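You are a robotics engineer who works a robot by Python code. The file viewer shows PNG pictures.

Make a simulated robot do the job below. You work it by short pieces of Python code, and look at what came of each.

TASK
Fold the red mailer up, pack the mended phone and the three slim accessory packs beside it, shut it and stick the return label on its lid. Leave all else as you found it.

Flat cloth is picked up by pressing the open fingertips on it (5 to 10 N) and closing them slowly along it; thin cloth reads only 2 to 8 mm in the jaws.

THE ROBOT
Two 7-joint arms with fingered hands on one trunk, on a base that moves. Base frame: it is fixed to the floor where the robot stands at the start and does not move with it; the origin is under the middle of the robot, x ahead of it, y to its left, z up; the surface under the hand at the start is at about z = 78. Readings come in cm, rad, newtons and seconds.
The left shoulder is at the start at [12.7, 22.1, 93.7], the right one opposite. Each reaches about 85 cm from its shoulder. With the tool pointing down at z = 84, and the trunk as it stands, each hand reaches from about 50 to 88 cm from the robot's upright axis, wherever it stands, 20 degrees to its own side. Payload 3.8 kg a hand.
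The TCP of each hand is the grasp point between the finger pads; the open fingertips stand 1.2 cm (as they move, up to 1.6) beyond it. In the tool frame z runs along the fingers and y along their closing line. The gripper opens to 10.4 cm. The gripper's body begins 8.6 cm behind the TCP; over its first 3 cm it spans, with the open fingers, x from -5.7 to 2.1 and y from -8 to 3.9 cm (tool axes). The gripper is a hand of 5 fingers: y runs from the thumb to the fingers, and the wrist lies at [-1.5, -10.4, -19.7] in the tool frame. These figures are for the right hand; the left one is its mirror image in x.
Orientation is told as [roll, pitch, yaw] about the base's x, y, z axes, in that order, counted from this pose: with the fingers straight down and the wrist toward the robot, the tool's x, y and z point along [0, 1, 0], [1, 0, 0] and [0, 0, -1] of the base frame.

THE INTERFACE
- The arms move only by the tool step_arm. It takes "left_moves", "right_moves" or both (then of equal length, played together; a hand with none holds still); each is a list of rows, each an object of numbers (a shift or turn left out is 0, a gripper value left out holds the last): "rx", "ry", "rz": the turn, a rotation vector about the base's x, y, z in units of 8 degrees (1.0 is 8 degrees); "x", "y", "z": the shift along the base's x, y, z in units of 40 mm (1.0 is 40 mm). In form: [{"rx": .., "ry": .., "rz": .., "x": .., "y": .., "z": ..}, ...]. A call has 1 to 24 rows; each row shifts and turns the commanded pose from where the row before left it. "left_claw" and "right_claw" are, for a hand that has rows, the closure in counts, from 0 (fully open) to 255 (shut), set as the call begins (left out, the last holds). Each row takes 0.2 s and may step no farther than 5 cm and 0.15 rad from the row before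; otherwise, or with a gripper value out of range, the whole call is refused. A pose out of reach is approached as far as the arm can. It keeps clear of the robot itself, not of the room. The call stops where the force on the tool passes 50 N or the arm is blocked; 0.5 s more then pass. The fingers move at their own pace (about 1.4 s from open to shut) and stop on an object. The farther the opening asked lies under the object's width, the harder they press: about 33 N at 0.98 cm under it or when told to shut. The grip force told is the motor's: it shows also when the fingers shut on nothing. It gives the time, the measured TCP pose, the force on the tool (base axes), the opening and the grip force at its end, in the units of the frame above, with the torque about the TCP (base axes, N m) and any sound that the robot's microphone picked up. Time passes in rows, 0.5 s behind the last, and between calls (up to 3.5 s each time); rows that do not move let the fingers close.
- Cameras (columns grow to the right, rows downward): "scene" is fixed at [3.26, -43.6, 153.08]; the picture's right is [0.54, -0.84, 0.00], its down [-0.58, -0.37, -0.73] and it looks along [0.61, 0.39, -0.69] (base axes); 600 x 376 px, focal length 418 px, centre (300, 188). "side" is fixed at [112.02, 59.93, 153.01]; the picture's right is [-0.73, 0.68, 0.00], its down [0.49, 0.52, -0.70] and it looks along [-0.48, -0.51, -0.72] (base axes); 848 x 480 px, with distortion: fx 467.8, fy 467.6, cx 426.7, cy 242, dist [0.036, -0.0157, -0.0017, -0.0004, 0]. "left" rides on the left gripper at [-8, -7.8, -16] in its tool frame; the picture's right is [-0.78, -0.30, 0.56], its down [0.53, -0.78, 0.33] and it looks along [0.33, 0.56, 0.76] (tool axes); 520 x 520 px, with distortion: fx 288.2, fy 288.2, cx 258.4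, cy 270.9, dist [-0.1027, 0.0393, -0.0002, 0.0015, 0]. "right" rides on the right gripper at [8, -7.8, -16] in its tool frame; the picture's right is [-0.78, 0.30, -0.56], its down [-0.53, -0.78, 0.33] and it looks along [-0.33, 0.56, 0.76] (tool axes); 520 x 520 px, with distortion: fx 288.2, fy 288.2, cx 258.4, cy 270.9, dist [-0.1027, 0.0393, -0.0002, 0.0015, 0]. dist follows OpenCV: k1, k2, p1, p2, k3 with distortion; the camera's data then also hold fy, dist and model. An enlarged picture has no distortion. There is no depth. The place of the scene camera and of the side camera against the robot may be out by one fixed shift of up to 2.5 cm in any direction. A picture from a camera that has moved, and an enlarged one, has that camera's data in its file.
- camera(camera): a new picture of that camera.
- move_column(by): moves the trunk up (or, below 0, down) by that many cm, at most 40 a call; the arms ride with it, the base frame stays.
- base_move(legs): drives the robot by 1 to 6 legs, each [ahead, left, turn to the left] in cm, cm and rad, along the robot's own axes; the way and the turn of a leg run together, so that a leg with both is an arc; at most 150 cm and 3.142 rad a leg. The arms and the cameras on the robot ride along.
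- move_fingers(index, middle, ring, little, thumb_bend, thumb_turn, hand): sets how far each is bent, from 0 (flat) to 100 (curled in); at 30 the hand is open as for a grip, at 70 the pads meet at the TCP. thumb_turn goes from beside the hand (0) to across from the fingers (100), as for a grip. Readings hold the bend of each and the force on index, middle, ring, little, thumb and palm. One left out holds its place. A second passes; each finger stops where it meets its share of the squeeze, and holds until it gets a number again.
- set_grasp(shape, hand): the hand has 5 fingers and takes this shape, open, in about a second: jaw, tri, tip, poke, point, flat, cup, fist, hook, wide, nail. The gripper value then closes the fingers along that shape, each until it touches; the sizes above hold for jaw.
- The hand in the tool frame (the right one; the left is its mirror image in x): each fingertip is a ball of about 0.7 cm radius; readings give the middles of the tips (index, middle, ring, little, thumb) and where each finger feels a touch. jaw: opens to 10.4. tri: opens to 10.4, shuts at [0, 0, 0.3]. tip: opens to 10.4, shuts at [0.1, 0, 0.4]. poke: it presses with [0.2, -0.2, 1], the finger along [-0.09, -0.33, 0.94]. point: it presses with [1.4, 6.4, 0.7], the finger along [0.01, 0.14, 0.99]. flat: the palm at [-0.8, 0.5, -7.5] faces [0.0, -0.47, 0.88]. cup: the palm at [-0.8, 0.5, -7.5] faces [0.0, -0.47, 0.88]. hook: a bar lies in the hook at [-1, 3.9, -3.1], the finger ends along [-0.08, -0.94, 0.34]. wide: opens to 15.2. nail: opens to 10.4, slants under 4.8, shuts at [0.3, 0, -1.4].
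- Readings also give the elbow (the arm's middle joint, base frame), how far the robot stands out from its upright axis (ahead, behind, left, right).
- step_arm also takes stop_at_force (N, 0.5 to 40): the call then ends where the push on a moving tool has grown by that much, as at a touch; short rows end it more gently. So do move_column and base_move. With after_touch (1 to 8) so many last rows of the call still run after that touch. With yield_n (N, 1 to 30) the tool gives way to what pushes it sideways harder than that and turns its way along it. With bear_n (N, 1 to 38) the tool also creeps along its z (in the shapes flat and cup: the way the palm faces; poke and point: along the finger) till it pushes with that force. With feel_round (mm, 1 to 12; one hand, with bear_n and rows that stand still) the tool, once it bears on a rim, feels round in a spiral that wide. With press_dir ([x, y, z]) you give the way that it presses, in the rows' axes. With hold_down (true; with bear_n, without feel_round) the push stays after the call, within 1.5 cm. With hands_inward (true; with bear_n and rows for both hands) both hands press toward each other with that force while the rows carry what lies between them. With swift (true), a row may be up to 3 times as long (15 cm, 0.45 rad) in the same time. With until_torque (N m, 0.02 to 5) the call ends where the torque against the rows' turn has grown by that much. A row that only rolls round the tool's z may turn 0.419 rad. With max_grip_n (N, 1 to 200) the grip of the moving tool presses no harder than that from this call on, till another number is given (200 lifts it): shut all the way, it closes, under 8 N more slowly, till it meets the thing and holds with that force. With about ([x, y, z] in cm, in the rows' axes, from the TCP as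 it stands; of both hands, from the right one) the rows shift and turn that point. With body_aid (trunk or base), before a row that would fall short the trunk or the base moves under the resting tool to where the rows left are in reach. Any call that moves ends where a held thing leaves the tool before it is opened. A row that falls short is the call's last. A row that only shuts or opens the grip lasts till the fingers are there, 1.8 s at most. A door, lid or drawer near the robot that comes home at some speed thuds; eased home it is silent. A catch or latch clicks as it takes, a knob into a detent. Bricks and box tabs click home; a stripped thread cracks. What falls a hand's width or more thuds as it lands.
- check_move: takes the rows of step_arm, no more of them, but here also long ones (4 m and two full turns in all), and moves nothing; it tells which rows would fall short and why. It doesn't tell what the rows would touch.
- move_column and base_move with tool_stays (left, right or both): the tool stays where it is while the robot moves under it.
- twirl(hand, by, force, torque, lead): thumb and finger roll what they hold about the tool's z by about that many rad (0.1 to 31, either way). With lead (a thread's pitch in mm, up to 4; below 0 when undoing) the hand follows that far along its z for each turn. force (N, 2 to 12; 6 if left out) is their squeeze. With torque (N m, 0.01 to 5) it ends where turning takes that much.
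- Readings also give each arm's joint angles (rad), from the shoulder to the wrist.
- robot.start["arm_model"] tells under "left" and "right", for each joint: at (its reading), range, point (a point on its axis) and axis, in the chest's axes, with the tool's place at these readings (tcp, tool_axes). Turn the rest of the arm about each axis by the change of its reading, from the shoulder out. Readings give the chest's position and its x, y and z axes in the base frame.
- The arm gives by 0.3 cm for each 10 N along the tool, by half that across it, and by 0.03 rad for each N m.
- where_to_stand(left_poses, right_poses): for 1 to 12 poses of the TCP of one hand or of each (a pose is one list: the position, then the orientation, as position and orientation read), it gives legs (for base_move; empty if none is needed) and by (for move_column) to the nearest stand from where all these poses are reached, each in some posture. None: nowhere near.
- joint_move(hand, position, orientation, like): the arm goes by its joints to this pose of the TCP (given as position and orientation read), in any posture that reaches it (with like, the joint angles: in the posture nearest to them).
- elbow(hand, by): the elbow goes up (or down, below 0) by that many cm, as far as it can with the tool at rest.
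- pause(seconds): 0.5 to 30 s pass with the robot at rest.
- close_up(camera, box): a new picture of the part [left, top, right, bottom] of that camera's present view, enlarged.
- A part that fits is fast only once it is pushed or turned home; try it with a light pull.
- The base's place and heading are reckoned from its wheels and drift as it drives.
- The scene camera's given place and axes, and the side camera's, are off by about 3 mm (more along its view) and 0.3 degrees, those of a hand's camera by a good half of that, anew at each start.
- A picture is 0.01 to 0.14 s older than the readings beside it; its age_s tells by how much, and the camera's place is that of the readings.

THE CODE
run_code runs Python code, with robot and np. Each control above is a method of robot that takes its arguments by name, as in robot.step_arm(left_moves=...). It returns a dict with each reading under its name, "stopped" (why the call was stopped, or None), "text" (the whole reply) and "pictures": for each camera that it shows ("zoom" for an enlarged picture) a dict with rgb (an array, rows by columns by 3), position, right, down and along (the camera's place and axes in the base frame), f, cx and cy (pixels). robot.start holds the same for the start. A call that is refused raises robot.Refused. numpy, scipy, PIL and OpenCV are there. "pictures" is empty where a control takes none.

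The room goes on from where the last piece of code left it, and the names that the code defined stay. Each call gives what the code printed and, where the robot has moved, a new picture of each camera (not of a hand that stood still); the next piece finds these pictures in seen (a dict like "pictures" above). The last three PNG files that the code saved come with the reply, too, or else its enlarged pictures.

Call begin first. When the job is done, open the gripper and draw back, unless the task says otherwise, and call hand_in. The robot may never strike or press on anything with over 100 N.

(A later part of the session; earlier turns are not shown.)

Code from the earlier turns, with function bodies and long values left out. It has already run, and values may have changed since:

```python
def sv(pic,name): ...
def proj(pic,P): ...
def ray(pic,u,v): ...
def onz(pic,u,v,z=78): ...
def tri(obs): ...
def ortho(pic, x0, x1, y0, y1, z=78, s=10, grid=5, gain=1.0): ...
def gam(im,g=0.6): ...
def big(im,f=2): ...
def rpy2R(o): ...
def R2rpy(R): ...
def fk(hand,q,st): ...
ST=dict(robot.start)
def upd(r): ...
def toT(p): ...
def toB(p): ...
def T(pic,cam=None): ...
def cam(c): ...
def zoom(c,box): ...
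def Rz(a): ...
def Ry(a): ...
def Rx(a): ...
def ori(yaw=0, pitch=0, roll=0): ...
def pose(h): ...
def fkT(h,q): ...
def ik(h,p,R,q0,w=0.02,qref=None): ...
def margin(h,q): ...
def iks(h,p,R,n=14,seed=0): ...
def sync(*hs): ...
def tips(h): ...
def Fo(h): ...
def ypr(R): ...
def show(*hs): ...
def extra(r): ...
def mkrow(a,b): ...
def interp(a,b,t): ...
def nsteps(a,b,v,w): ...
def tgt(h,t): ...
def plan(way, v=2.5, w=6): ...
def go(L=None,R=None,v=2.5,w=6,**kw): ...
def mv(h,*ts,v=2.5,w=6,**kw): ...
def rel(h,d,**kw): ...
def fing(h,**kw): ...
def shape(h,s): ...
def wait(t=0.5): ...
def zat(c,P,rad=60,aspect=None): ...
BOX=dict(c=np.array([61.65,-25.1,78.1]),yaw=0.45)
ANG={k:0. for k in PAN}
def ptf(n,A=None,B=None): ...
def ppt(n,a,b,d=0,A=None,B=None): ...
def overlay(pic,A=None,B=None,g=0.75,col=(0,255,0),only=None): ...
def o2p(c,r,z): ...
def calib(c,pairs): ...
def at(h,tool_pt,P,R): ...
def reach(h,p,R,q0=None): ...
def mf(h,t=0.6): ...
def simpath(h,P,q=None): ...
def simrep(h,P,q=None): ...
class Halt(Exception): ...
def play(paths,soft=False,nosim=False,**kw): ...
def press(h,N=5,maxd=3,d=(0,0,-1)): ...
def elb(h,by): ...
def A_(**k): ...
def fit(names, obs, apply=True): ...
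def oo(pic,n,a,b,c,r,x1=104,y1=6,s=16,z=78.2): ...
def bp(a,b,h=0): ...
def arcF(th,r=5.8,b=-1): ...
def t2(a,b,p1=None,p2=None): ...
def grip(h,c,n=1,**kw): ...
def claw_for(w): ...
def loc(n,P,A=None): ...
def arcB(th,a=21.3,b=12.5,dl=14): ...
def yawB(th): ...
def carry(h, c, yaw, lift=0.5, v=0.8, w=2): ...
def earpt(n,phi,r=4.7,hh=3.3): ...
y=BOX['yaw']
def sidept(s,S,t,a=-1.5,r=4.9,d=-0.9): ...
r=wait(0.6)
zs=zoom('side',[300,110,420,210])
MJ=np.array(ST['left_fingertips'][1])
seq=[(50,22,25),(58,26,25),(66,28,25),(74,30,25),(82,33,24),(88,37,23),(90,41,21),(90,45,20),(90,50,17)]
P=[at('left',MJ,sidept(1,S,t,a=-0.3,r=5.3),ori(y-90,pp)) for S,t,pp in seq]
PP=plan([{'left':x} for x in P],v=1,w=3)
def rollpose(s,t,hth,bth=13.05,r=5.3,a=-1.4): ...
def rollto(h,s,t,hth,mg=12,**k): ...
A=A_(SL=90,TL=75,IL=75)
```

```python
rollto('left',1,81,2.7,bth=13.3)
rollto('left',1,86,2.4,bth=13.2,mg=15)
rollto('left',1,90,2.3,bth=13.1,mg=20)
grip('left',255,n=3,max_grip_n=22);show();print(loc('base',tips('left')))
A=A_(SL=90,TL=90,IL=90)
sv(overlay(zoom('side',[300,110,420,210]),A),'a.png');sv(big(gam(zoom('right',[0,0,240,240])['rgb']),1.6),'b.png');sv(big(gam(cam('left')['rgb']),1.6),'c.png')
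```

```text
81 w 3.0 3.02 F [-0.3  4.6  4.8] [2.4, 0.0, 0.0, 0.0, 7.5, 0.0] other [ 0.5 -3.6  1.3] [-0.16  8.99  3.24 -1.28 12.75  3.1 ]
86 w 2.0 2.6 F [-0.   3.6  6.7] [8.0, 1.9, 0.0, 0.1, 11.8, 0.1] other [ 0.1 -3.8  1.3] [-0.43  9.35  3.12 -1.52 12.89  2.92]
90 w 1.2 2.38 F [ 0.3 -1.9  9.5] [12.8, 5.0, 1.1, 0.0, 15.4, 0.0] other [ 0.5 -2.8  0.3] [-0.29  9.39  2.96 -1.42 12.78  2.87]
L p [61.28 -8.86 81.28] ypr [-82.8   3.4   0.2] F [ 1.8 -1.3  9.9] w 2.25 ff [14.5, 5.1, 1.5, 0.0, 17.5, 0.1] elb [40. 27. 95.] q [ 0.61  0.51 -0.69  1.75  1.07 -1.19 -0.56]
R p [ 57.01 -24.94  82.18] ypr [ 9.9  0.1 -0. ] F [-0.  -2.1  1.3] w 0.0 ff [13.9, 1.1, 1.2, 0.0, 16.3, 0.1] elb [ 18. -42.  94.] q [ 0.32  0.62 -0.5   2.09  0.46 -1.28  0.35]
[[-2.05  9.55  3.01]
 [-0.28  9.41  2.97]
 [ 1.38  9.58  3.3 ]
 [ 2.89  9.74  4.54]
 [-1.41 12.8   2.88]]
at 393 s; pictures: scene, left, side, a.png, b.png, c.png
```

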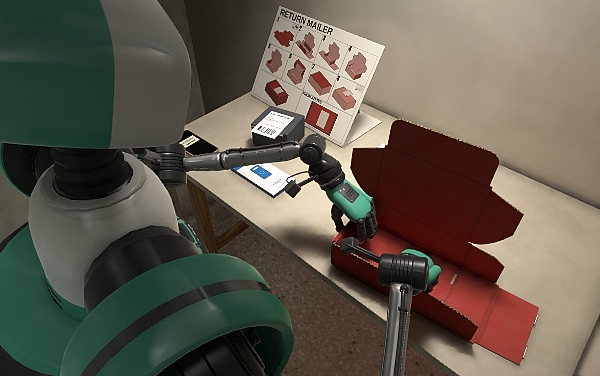

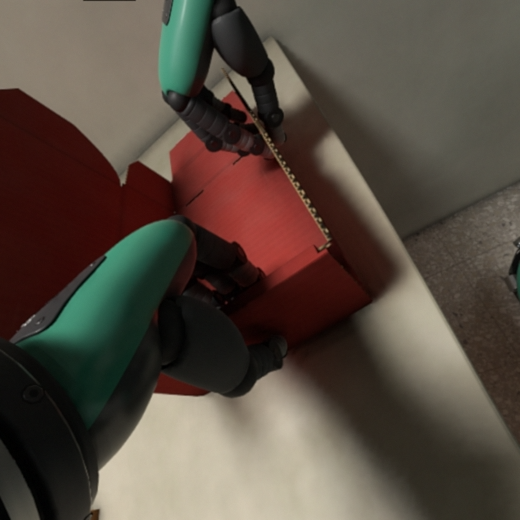

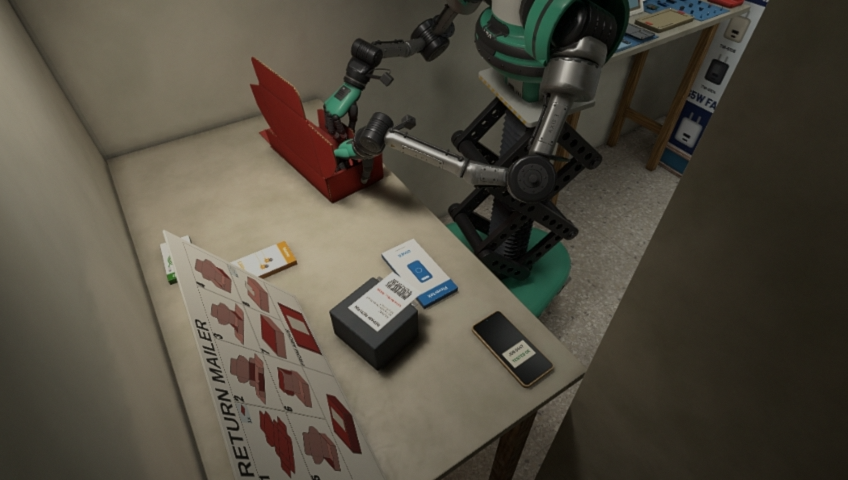

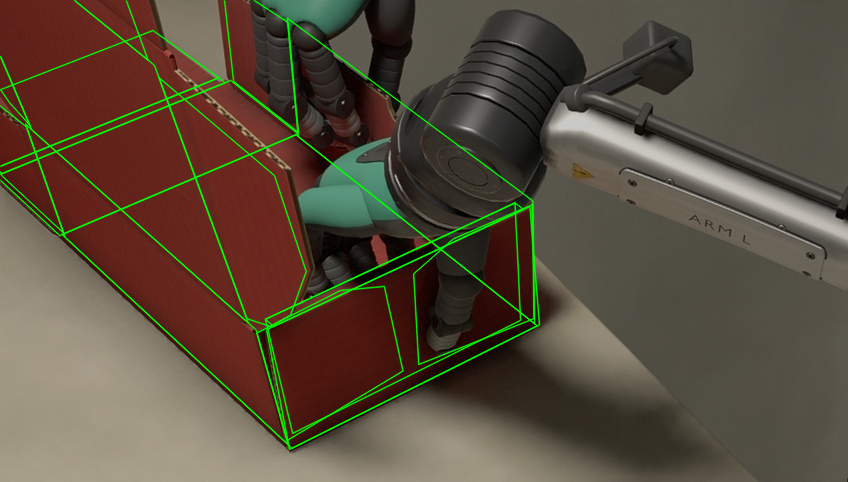

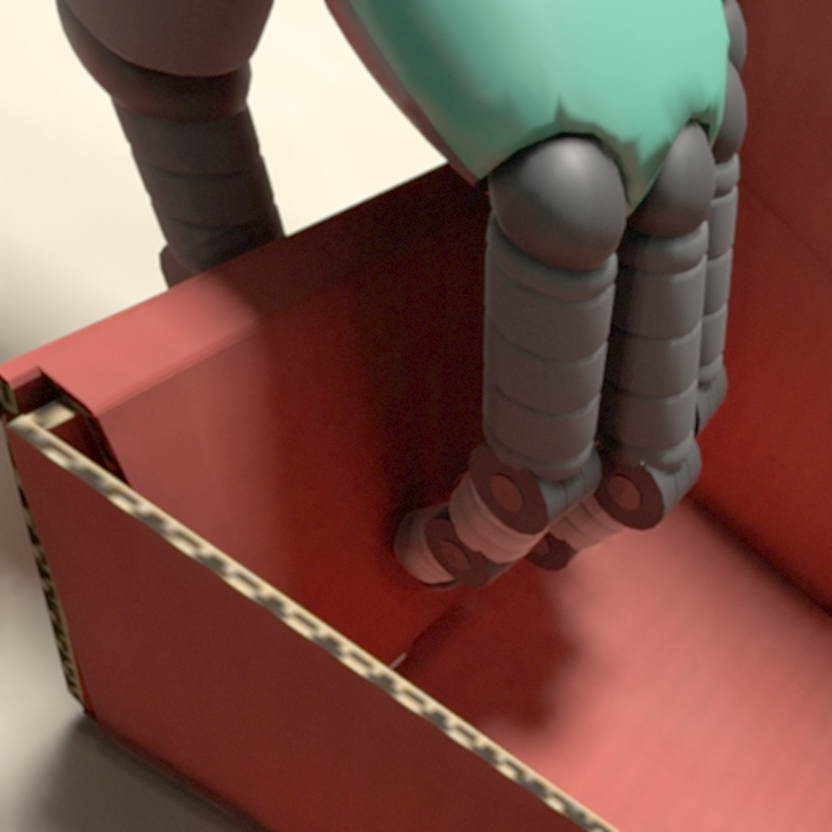

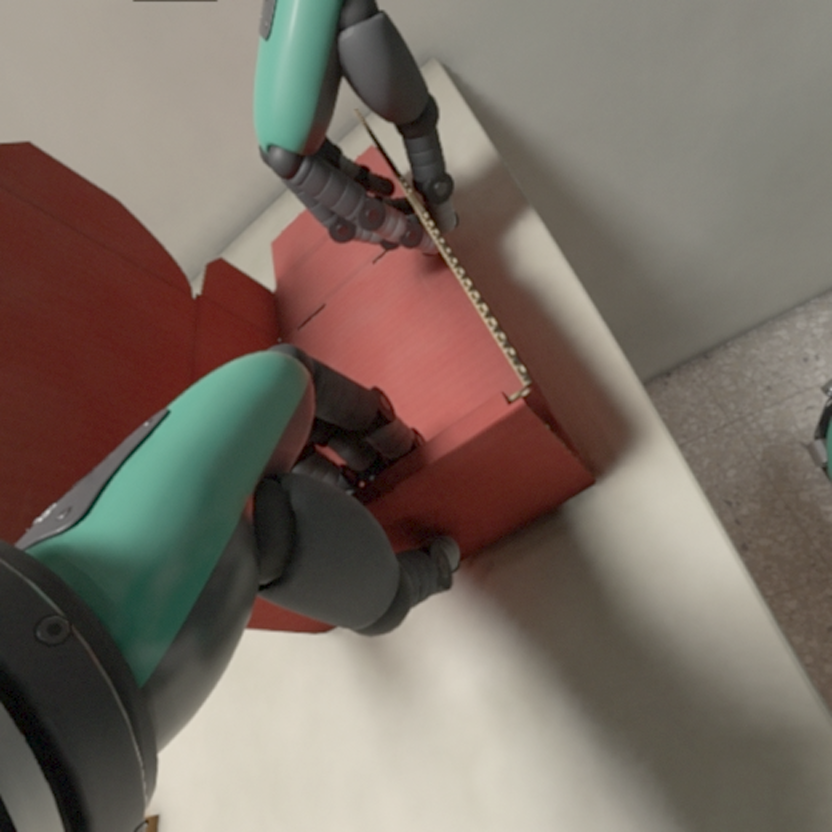

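```python
for i in range(3):
    rel('left',[0,0,0.18],v=0.2);print(ST['left_gripper_width'],Fo('left').round(1),Fo('right').round(1),ST['left_finger forces'])
grip('left',255,n=4,max_grip_n=32);show();print(loc('base',tips('left')))
sv(big(gam(zoom('right',[0,0,240,240])['rgb']),1.6),'b.png')
```

```text
2.2 [ 0.  -1.2  7.6] [ 0.6 -1.3  1.8] [13.8, 4.6, 1.3, 0.1, 17.5, 0.0]
2.24 [ 0.  -1.3  6.1] [-0.1 -1.4  2. ] [13.4, 4.5, 1.1, 0.0, 17.1, 0.0]
2.18 [ 0.1 -1.   3. ] [-0.  -1.   1.6] [13.1, 4.2, 1.3, 0.0, 16.4, 0.0]
L p [61.37 -8.44 81.29] ypr [-82.8   2.6  -0.1] F [-1.3  4.8  1.1] w 1.14 ff [14.3, 4.8, 0.5, 0.7, 24.7, 0.0] elb [40. 27. 95.] q [ 0.61  0.52 -0.69  1.75  1.07 -1.2  -0.56]
R p [ 57.14 -24.91  82.12] ypr [ 9.8 -0.  -0.2] F [-0.2 -4.2  1.2] w 0.0 ff [14.6, 0.8, 0.9, 0.1, 16.6, 0.0] elb [ 19. -42.  94.] q [ 0.32  0.62 -0.5   2.09  0.46 -1.28  0.35]
[[-1.55 10.87  3.07]
 [-0.08 10.66  3.06]
 [ 1.53 10.54  3.32]
 [ 3.02 10.64  4.43]
 [-0.94 12.62  2.98]]
at 396 s; pictures: scene, left, side, b.png
```

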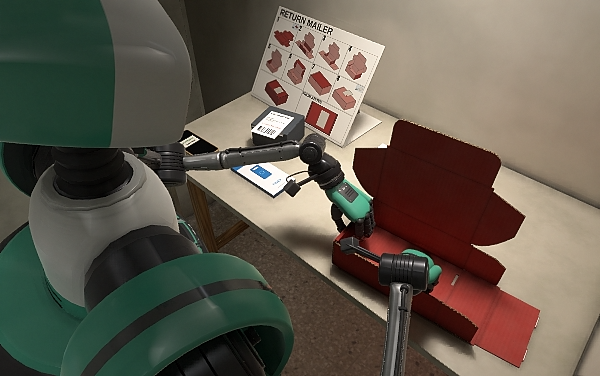

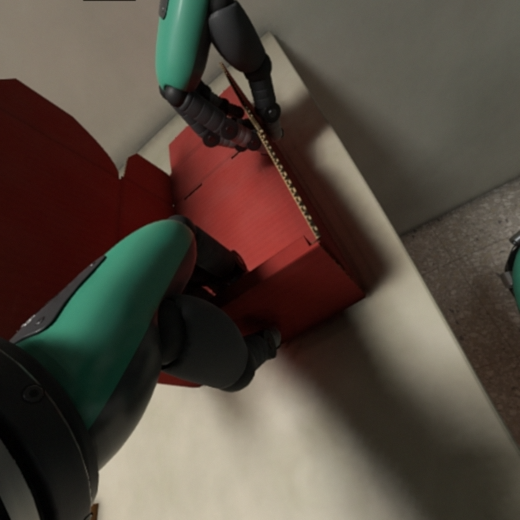

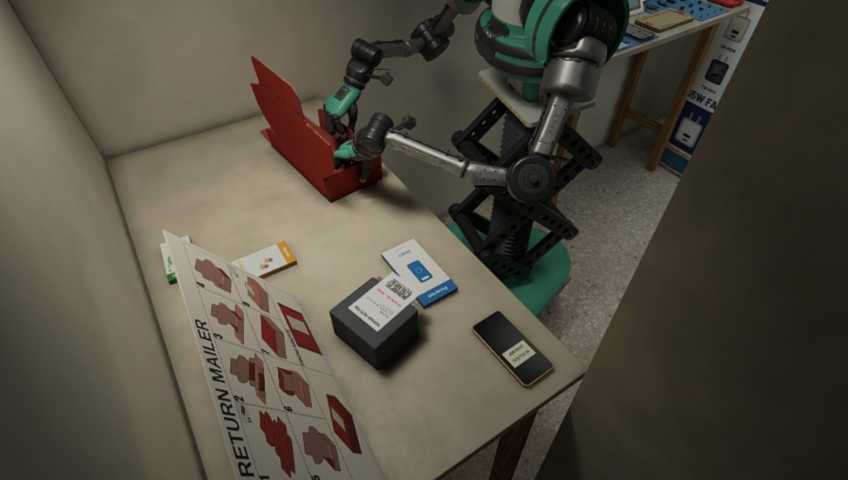

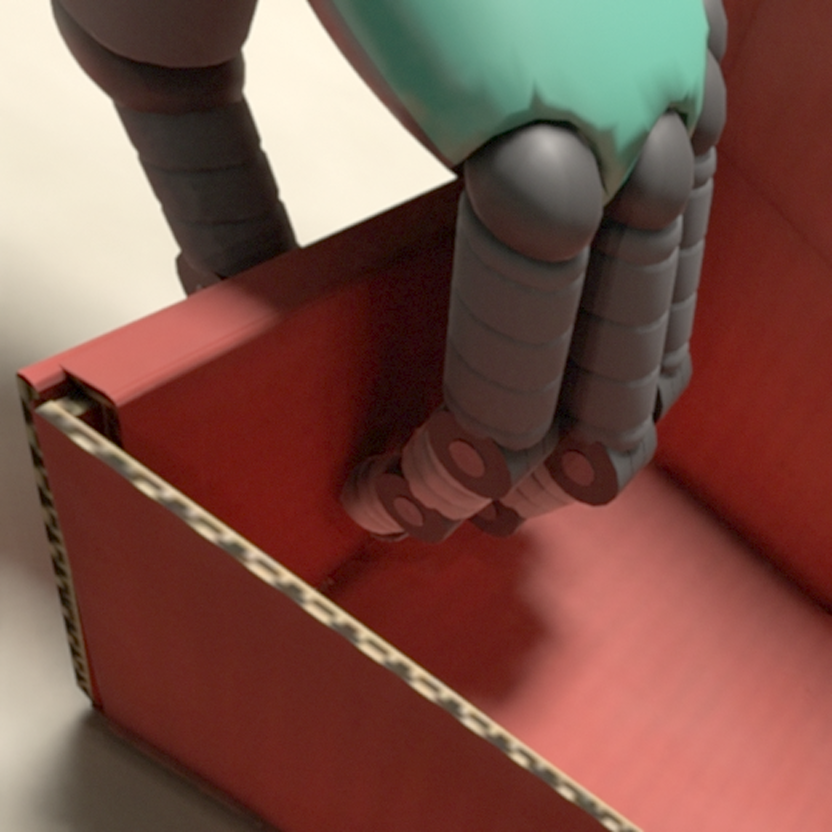

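```python
r=grip('left',255,n=5,max_grip_n=200);print(r['text'])
r=grip('left',claw_for(3.0),n=4);show();print(loc('base',tips('left')))
sv(big(gam(zoom('right',[0,0,240,240])['rgb']),1.6),'b.png')
```

```text
clock: 396.8
left_position: [58.86, -19.29, 81.3]
left_orientation: [-0.003, -0.047, -1.628]
left_ft_force: [0.5, 4.7, 1.3]
left_mean force: [-0.3, 4.15, 1.81]
left_torque: [-0.02, 0.07, -0.11]
left_gripper_width: 1.1
left_gripper_force: 32.9
left_shape: jaw
left_bend: [70.0, 69.0, 68.0, 69.0, 66.0, 100.0]
left_finger forces: [14.6, 5.7, 1.6, 1.1, 27.1, 0.0]
left_fingertips: [[-0.33, 0.87, 0.16], [1.01, 1.01, 0.14], [2.62, 1.05, -0.13], [4.29, 1.21, -1.29], [0.27, -0.88, 0.17]]
left_touch: [[-0.3, 0.49, 0.25], [0.96, 0.58, 0.14], [2.71, 0.56, -0.21], [4.26, 0.68, -1.33], [0.21, -0.44, 0.05]]
left_joint angles: [0.611, 0.513, -0.693, 1.752, 1.072, -1.204, -0.56]
left_elbow: [44.65, 19.82, 95.36]
right_position: [51.76, -34.74, 82.12]
right_orientation: [-0.004, 0.0, -0.009]
right_ft_force: [-1.3, -3.7, 1.4]
right_mean force: [-0.45, -3.99, 1.34]
right_torque: [-0.04, 0.02, -0.11]
right_gripper_width: 0.0
right_gripper_force: 15.7
right_shape: jaw
right_bend: [70.0, 71.0, 71.0, 71.0, 70.0, 100.0]
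right_finger forces: [14.4, 1.0, 0.8, 0.0, 16.6, 0.0]
right_fingertips: [[0.98, 0.43, 0.43], [-1.13, 0.55, 0.35], [-2.71, 0.41, -0.15], [-4.2, 0.62, -1.14], [0.08, -0.76, 0.45]]
right_touch: [[0.87, 0.02, 0.41], [-0.97, -0.09, 0.33], [-2.66, -0.24, -0.26], -, [0.1, -0.23, 0.25]]
right_joint angles: [0.318, 0.621, -0.499, 2.094, 0.463, -1.285, 0.346]
right_elbow: [10.86, -44.92, 93.82]
left joints allow a turn about the tool's z of: [2.618, -2.269]
trunk travel left (down, up): [-24.9, 20.7]
robot x, y, heading: [13.71, -5.7, -0.386]
stands out: [53.5, 36.6, 42.6, 45.6]
chest position: [14.06, -5.48, 117.78]
chest axes: [[0.922, -0.3703, -0.1136], [0.3727, 0.928, 0.0], [0.1054, -0.0423, 0.9935]]
stops so far: 2
  >> heard: click, click
L p [61.3  -8.54 81.34] ypr [-82.8   2.8  -0.1] F [ 0.6  0.2 -0.2] w 3.04 ff [0.0, 0.1, 0.0, 0.1, 0.1, 0.0] elb [40. 27. 95.] q [ 0.61  0.51 -0.69  1.75  1.07 -1.2  -0.56]
R p [ 57.19 -24.96  82.23] ypr [10.   0.1  0. ] F [-0.1 -1.   1.9] w 0.0 ff [14.2, 1.1, 1.1, 0.0, 16.3, 0.0] elb [ 19. -42.  94.] q [ 0.32  0.62 -0.5   2.1   0.46 -1.28  0.35]
[[-1.9   9.56  2.87]
 [-0.2   9.47  3.01]
 [ 1.39  9.28  3.3 ]
 [ 3.    9.18  4.55]
 [-1.32 14.01  2.82]]
at 399 s; pictures: scene, left, side, b.png
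```

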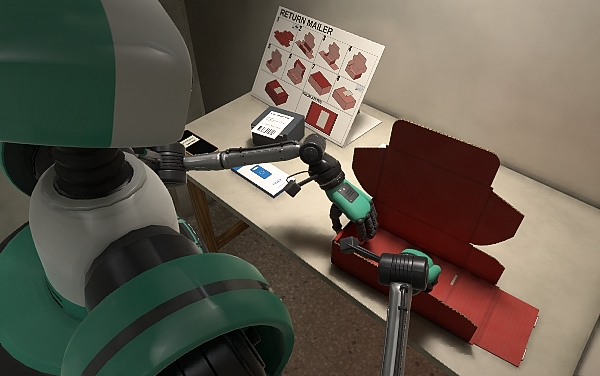

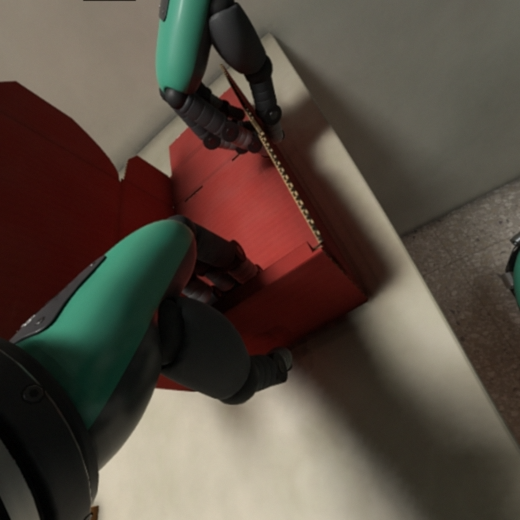

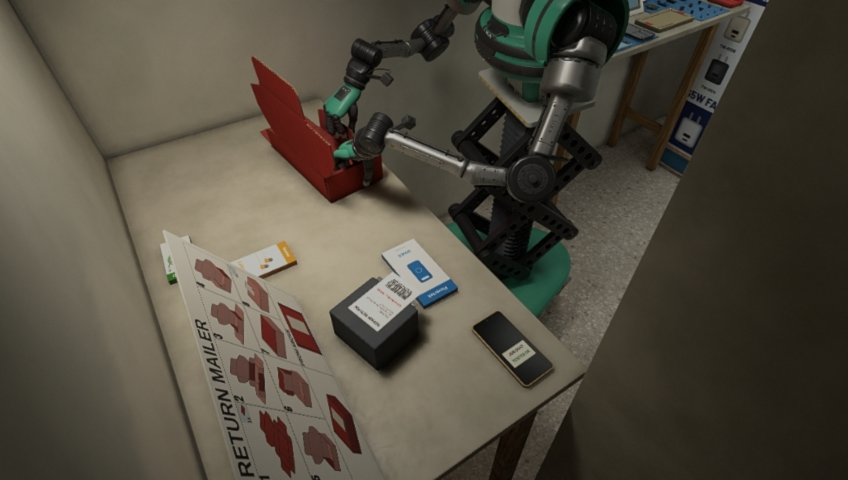

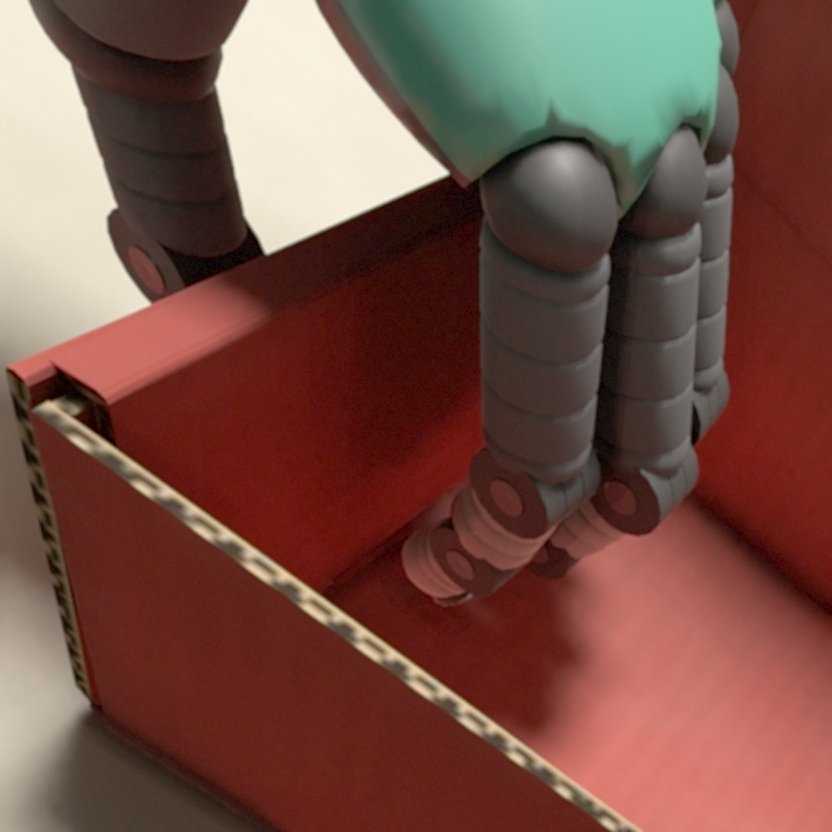

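```python
ANG.update(SL=90,TL=90,IL=90,eFL=90,eBL=90,F=88,B=88)
rel('left',[0,0,9],v=1.2)
mv('left',([58,22,99],ori(-25,0)));show('left')
rel('right',[0,0,0.1],v=.3)
carry('right',[62.5,-1.5],-10,lift=0.6,v=1.2,w=2)
zc=zoom('scene',[220,80,520,340]);zs=zoom('side',[240,60,480,280])
sv(overlay(zs),'b.png');sv(big(overlay(zc),1.5),'c.png');sv(big(overlay(cam('left')),1.6),'a.png');show()
```

```text
L p [58.   21.86 98.75] ypr [-24.9   0.7  -0.4] F [ 0.1 -0.3  0.4] w 3.04 ff [0.0, 0.0, 0.0, 0.1, 0.0, 0.0] elb [ 25.  42. 100.] q [-0.2   0.9   0.62  2.42  1.14 -1.52  0.17]
L p [58.01 21.9  98.72] ypr [-25.    0.5  -0.3] F [ 0.2  0.1 -0.2] w 3.04 ff [0.0, 0.0, 0.0, 0.1, 0.1, 0.0] elb [ 25.  42. 100.] q [-0.2   0.9   0.62  2.42  1.14 -1.52  0.17]
R p [54.26 -4.07 82.34] ypr [-7.6 -0.2 -0. ] F [ 0.4 -0.6  0.3] w 0.0 ff [11.9, 1.7, 2.7, 0.0, 16.4, 0.1] elb [ 24. -27.  89.] q [ 0.38  0.07 -0.96  1.97 -0.24 -1.65  0.85]
at 410 s; pictures: scene, right, left, side, b.png, c.png, a.png
```

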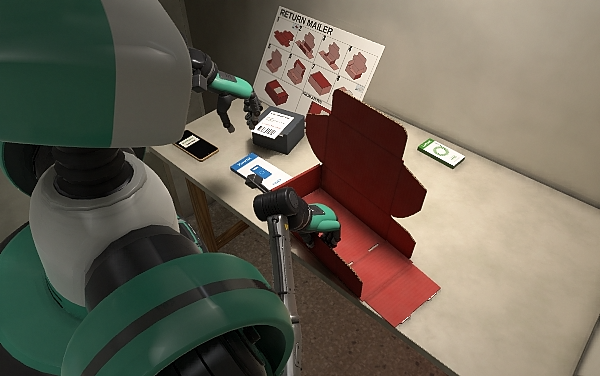

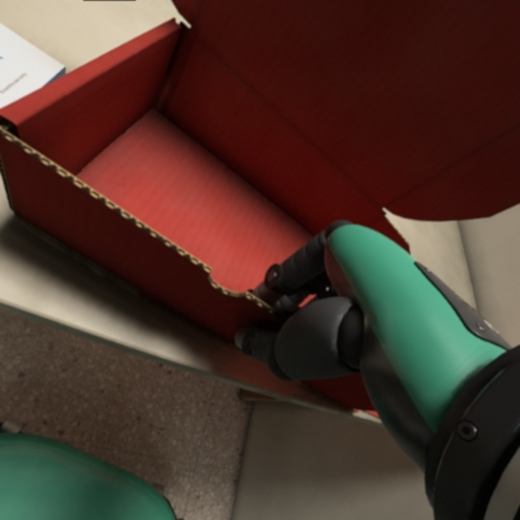

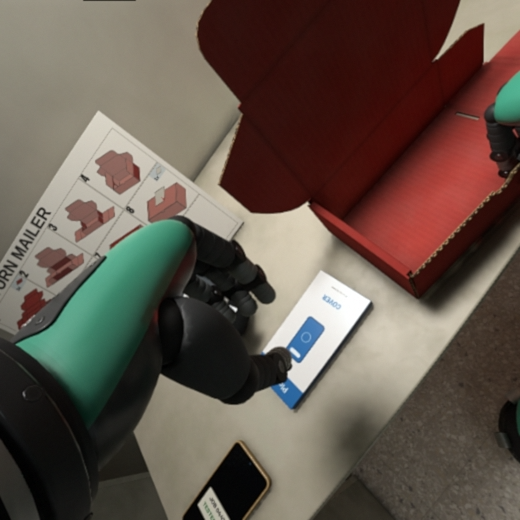

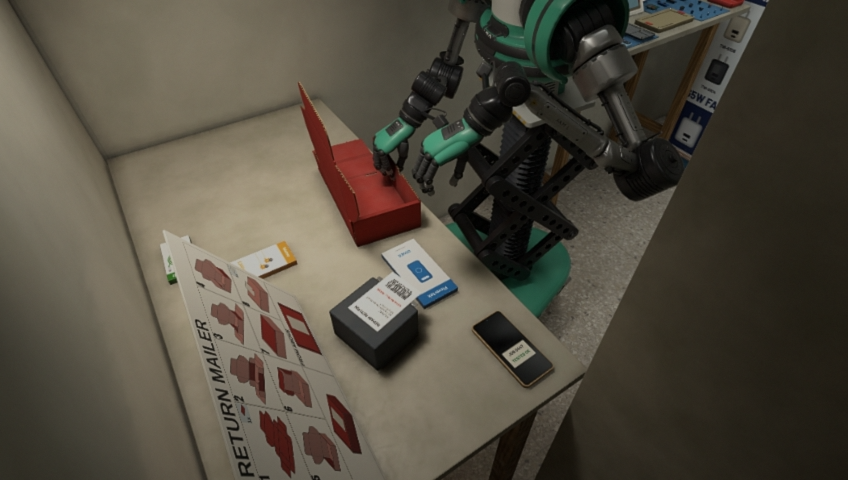

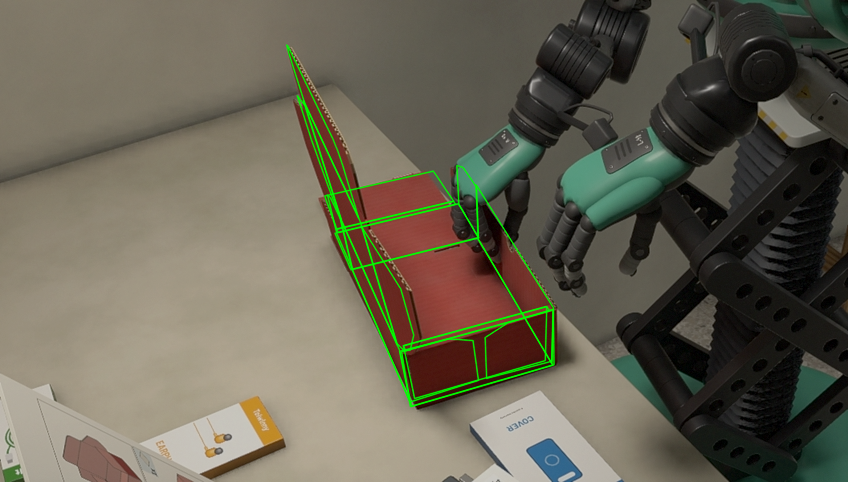

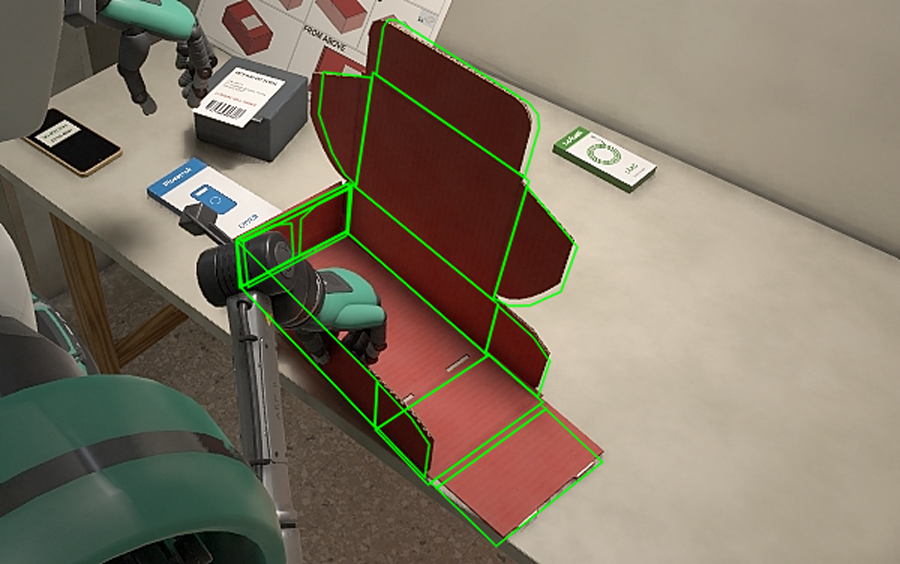

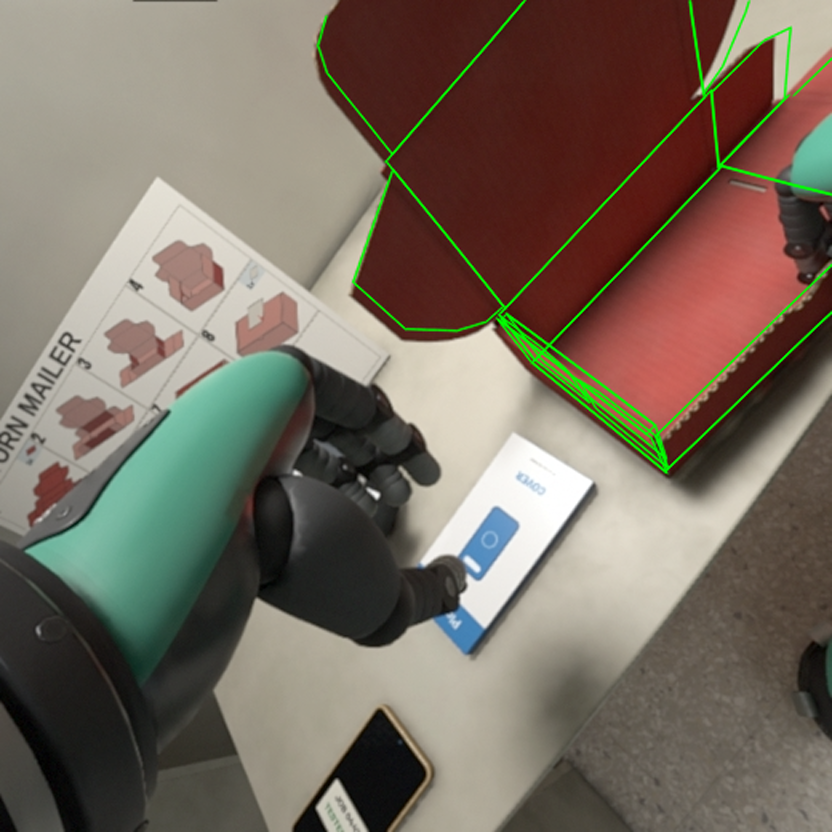

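```python
grip('right',claw_for(4),n=2,max_grip_n=200);rel('right',[0,0,7],v=1.2)
P=plan([{'right':([55,-18,93],ori(15,0))},{'right':([57,-25,92],ori(60,5))}]);simrep('right',P['right']);play(P);show('right')
shape('right','flat');wait(1);fing('right',middle=100,ring=100,little=100);fing('right',middle=100,ring=100,little=100);print(ST['right_fingertips'])
zc=zoom('scene',[290,140,490,340]);zs=zoom('side',[290,120,450,260])
sv(overlay(zs),'b.png');sv(big(overlay(zc),1.5),'c.png');sv(big(overlay(cam('right')),1.6),'a.png');show()
```

```text
sim right err 0.0 elb v -41.2 -27.3 z 90.6 end [ 24. -41.  95.] wr zmin 109.3 marg [1.58 0.46 1.7  0.24 1.68 0.2  2.3 ] q [ 0.51  0.51 -0.23  1.94  1.18 -1.59 -0.65]
R p [ 57.25 -25.26  92.43] ypr [60.2  5.3 -0.1] F [ 0.4 -0.5 -0.2] w 3.98 ff [0.0, 0.0, 0.1, 0.1, 0.0, 0.0] elb [ 24. -44.  97.] q [ 0.56  0.62 -0.31  1.94  1.28 -1.5  -0.61]
[[1.23, 9.69, -2.44], [-1.06, -1.68, -2.07], [-2.44, -2.12, -2.72], [-3.76, -1.42, -3.18], [4.18, 5.63, -4.66]]
L p [58.   21.89 98.72] ypr [-25.    0.5  -0.3] F [-0.7  0.4 -0.2] w 3.04 ff [0.0, 0.0, 0.0, 0.0, 0.0, 0.0] elb [ 25.  42. 101.] q [-0.2   0.9   0.62  2.42  1.14 -1.52  0.17]
R p [ 57.25 -25.23  92.43] ypr [60.1  5.2  0.1] F [-1.2 -0.7  0.3] w 3.93 ff [0.0, 0.0, 0.1, 0.0, 0.0, 0.1] elb [ 24. -44.  97.] q [ 0.56  0.62 -0.31  1.94  1.28 -1.5  -0.61]
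at 421 s; pictures: scene, right, side, b.png, c.png, a.png
```

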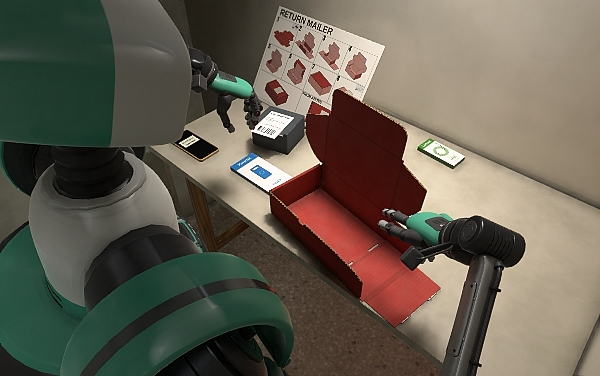

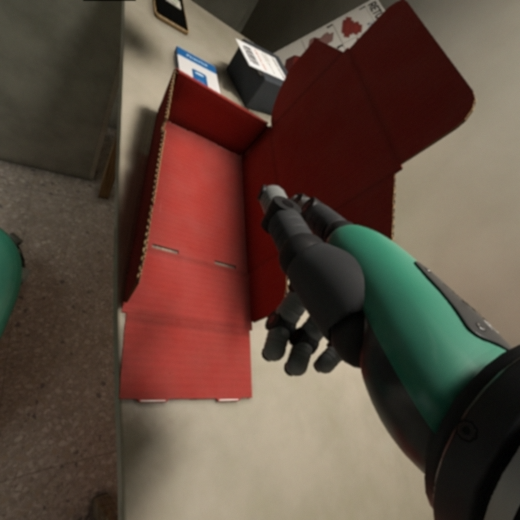

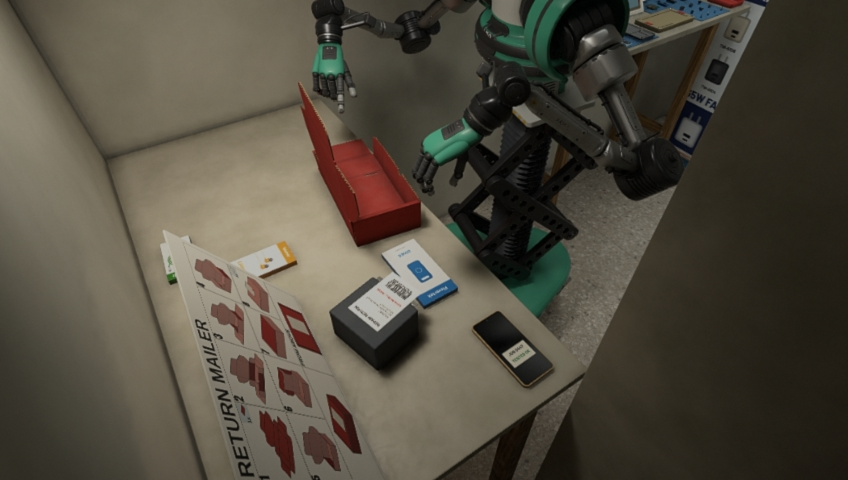

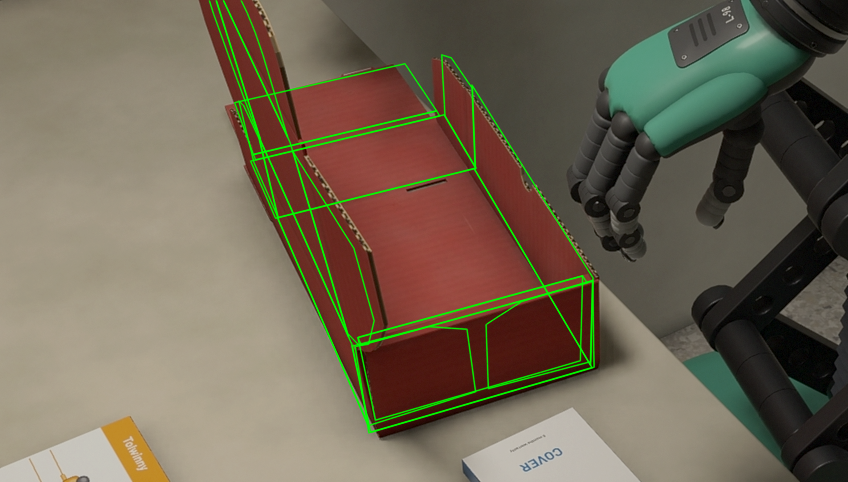

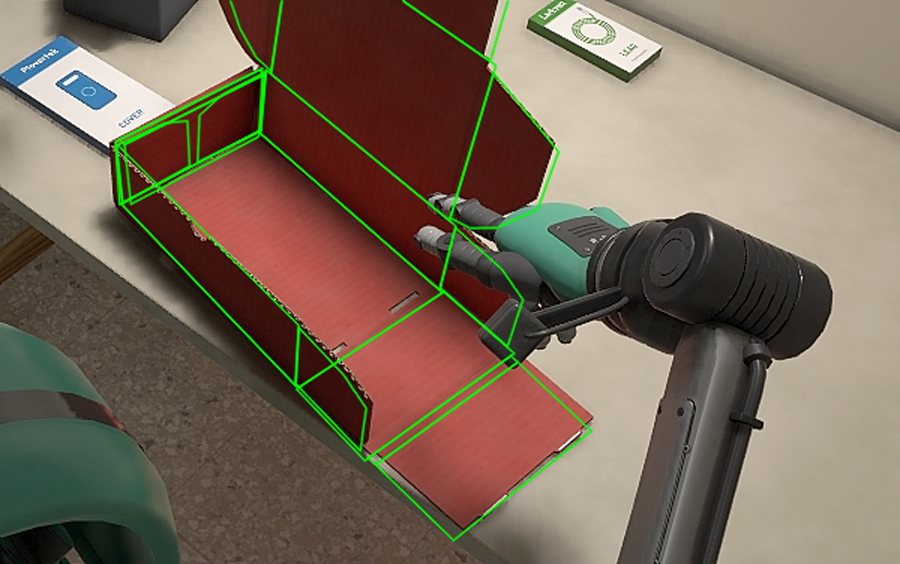

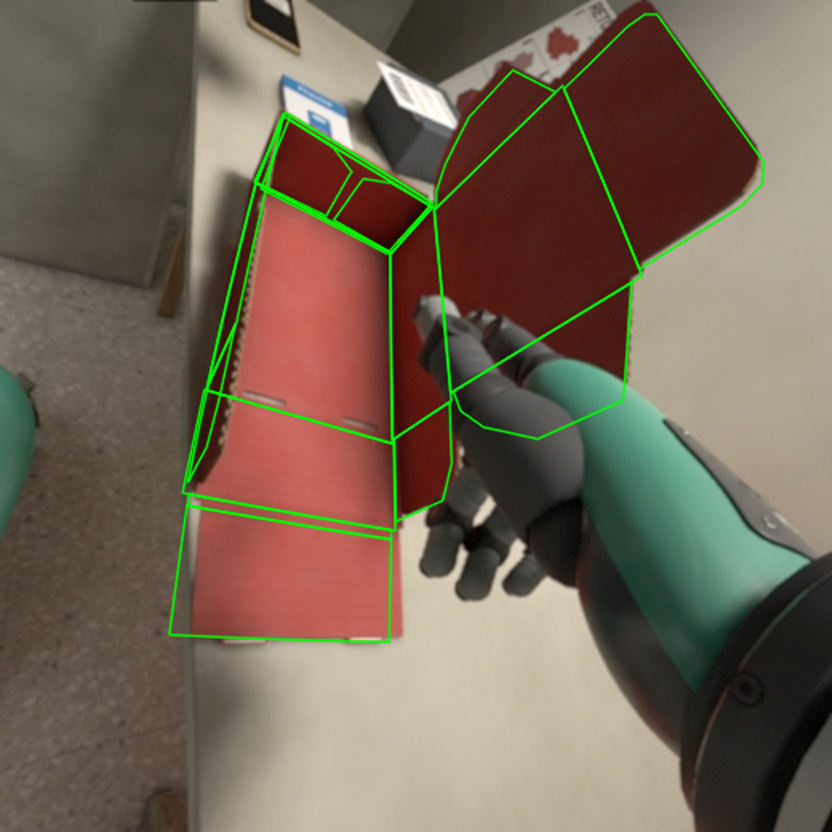

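```python
pr=cam('right');k=1/1.6;j=1/1.5
fit(['u','v','yaw','F'],[(zc,'IR',7.25,-28.05,592*j,418*j),(zc,'IR',-7.25,-28.05,464*j,529*j),(zc,'eFR',-13.8,-19.15,373*j,402*j),(zc,'F',-15.55,11.85,115*j,141*j),(pr,'IR',-7.25,-28.05,194*k,636*k),(pr,'IR',7.25,-28.05,402*k,636*k),(zs,'F',-15.55,11.85,596,274),(zs,'SL',-7.95,12.1,599,365),(zs,'SL',7.95,12.1,380,435),(zs,'IR',-7.25,-28.05,396,68)])
fing('right',middle=100,ring=100,little=100);print(ST['right_fingertips'])
y=BOX['yaw']
grip('left',claw_for(4.5))
P=plan([{'left':(bp(-7.8,8,14),ori(y,0))},{'left':bp(-7.8,3,10.2)},{'left':bp(-7.8,3,4.2)}],v=1.5);simrep('left',P['left']);play(P,stop_at_force=6)
grip('left',255,max_grip_n=18);wait(.5)
press('left',8,maxd=1);show()
zc=zoom('scene',[290,140,490,340]);zs=zoom('side',[290,120,450,260])
sv(overlay(zs),'b.png');sv(big(overlay(zc),1.5),'c.png');sv(big(overlay(cam('right')),1.6),'a.png')
```

```text
{'u': 62.55, 'v': -1.22, 'yaw': -7.85, 'F': 89.77} res [0.13 0.12 0.16 0.26 0.31 0.23 0.16 0.04 0.17 0.32]
[[1.23, 9.69, -2.44], [-0.98, -1.46, -4.91], [-2.38, -1.86, -5.41], [-3.68, -1.73, -6.01], [4.18, 5.63, -4.66]]
sim left err 0.92 elb v 34.8 43.0 z 96.0 end [33. 36. 96.] wr zmin 102.0 marg [0.96 1.16 1.84 0.   1.77 0.33 1.96] q [ 0.28  0.78 -0.73  2.35  0.14 -1.51  1.04]
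sim left err 0.92 elb v 34.8 43.0 z 96.0 end [33. 36. 96.] wr zmin 102.0 marg [0.96 1.16 1.84 0.   1.77 0.33 1.96] q [ 0.28  0.78 -0.73  2.35  0.14 -1.51  1.04]
Traceback (most recent call last):
  File "code59", line 7, in <module>
    P=plan([{'left':(bp(-7.8,8,14),ori(y,0))},{'left':bp(-7.8,3,10.2)},{'left':bp(-7.8,3,4.2)}],v=1.5);simrep('left',P['left']);play(P,stop_at_force=6)
                                                                                                                                ~~~~^^^^^^^^^^^^^^^^^^^
  File "code16", line 30, in play
    simrep(h,P);raise Halt('path check '+h)
                ^^^^^^^^^^^^^^^^^^^^^^^^^^^
Halt: path check left
at 423 s; pictures: scene, left, side
```

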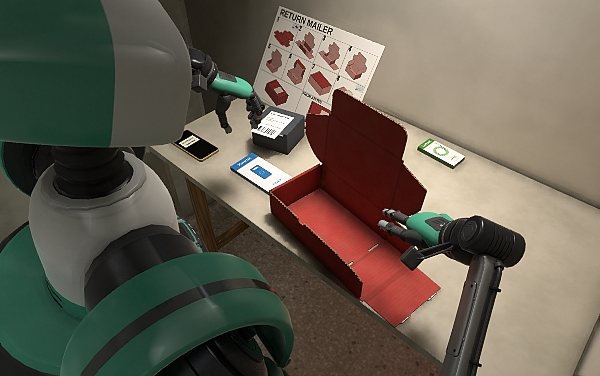

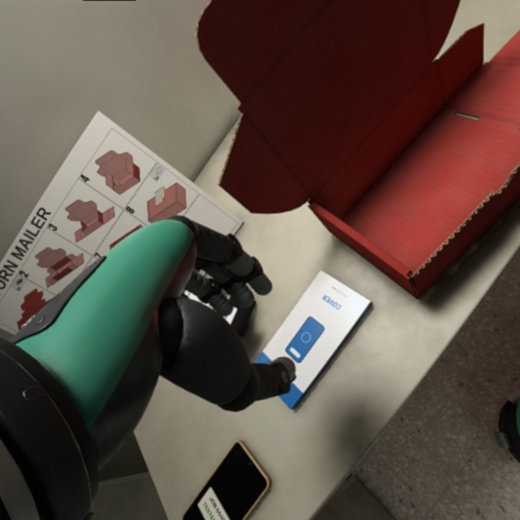

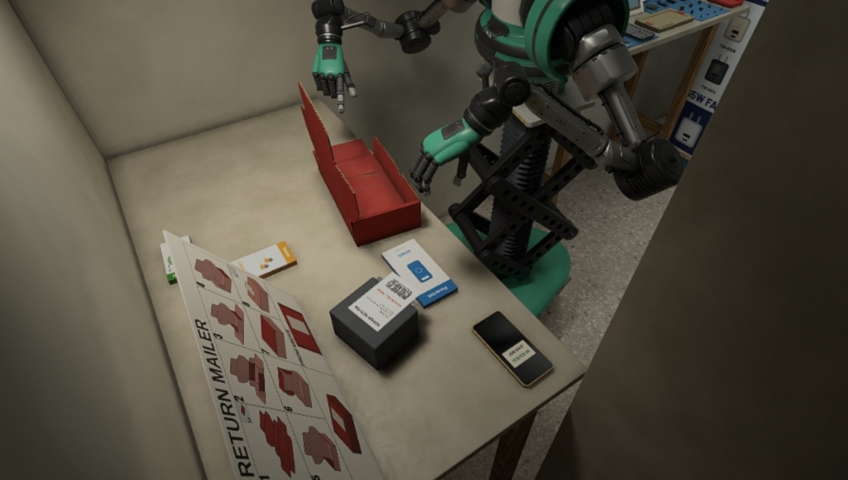

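```python
P=plan([{'left':([60,16,93],ori(-15,0))},{'left':(bp(-6,5,10.5),ori(y,0))},{'left':bp(-7.8,2.8,9.7)},{'left':bp(-7.8,2.8,4.2)}],v=1.5);simrep('left',P['left']);play(P,stop_at_force=6)
grip('left',255,max_grip_n=18);wait(.5)
press('left',8,maxd=1);show()
zc=zoom('scene',[290,140,490,340]);zs=zoom('side',[290,120,450,260])
sv(overlay(zs),'b.png');sv(big(overlay(zc),1.5),'c.png');sv(big(overlay(cam('right')),1.6),'a.png')
```

```text
sim left err 0.0 elb v 33.7 42.6 z 94.7 end [31. 35. 95.] wr zmin 102.0 marg [0.97 1.1  1.89 0.07 1.77 0.32 2.02] q [ 0.22  0.72 -0.67  2.35  0.11 -1.52  0.98]
press left 7.2 first touch [55.34  2.46 81.91] now [55.31  2.48 81.87]
L p [55.31  2.48 81.87] ypr [-8.3  0.9 -0.2] F [-1.   0.4  6.9] w 0.01 ff [9.7, 3.1, 4.1, 0.0, 17.3, 0.1] elb [31. 35. 94.] q [ 0.18  0.71 -0.65  2.35  0.07 -1.49  0.95]
R p [ 57.2  -25.23  92.44] ypr [60.1  5.2  0.1] F [-0.6 -0.2 -0.4] w 3.92 ff [0.0, 0.1, 0.1, 0.0, 0.1, 0.1] elb [ 24. -44.  97.] q [ 0.56  0.62 -0.31  1.94  1.28 -1.5  -0.61]
at 441 s; pictures: scene, left, side, b.png, c.png, a.png
```

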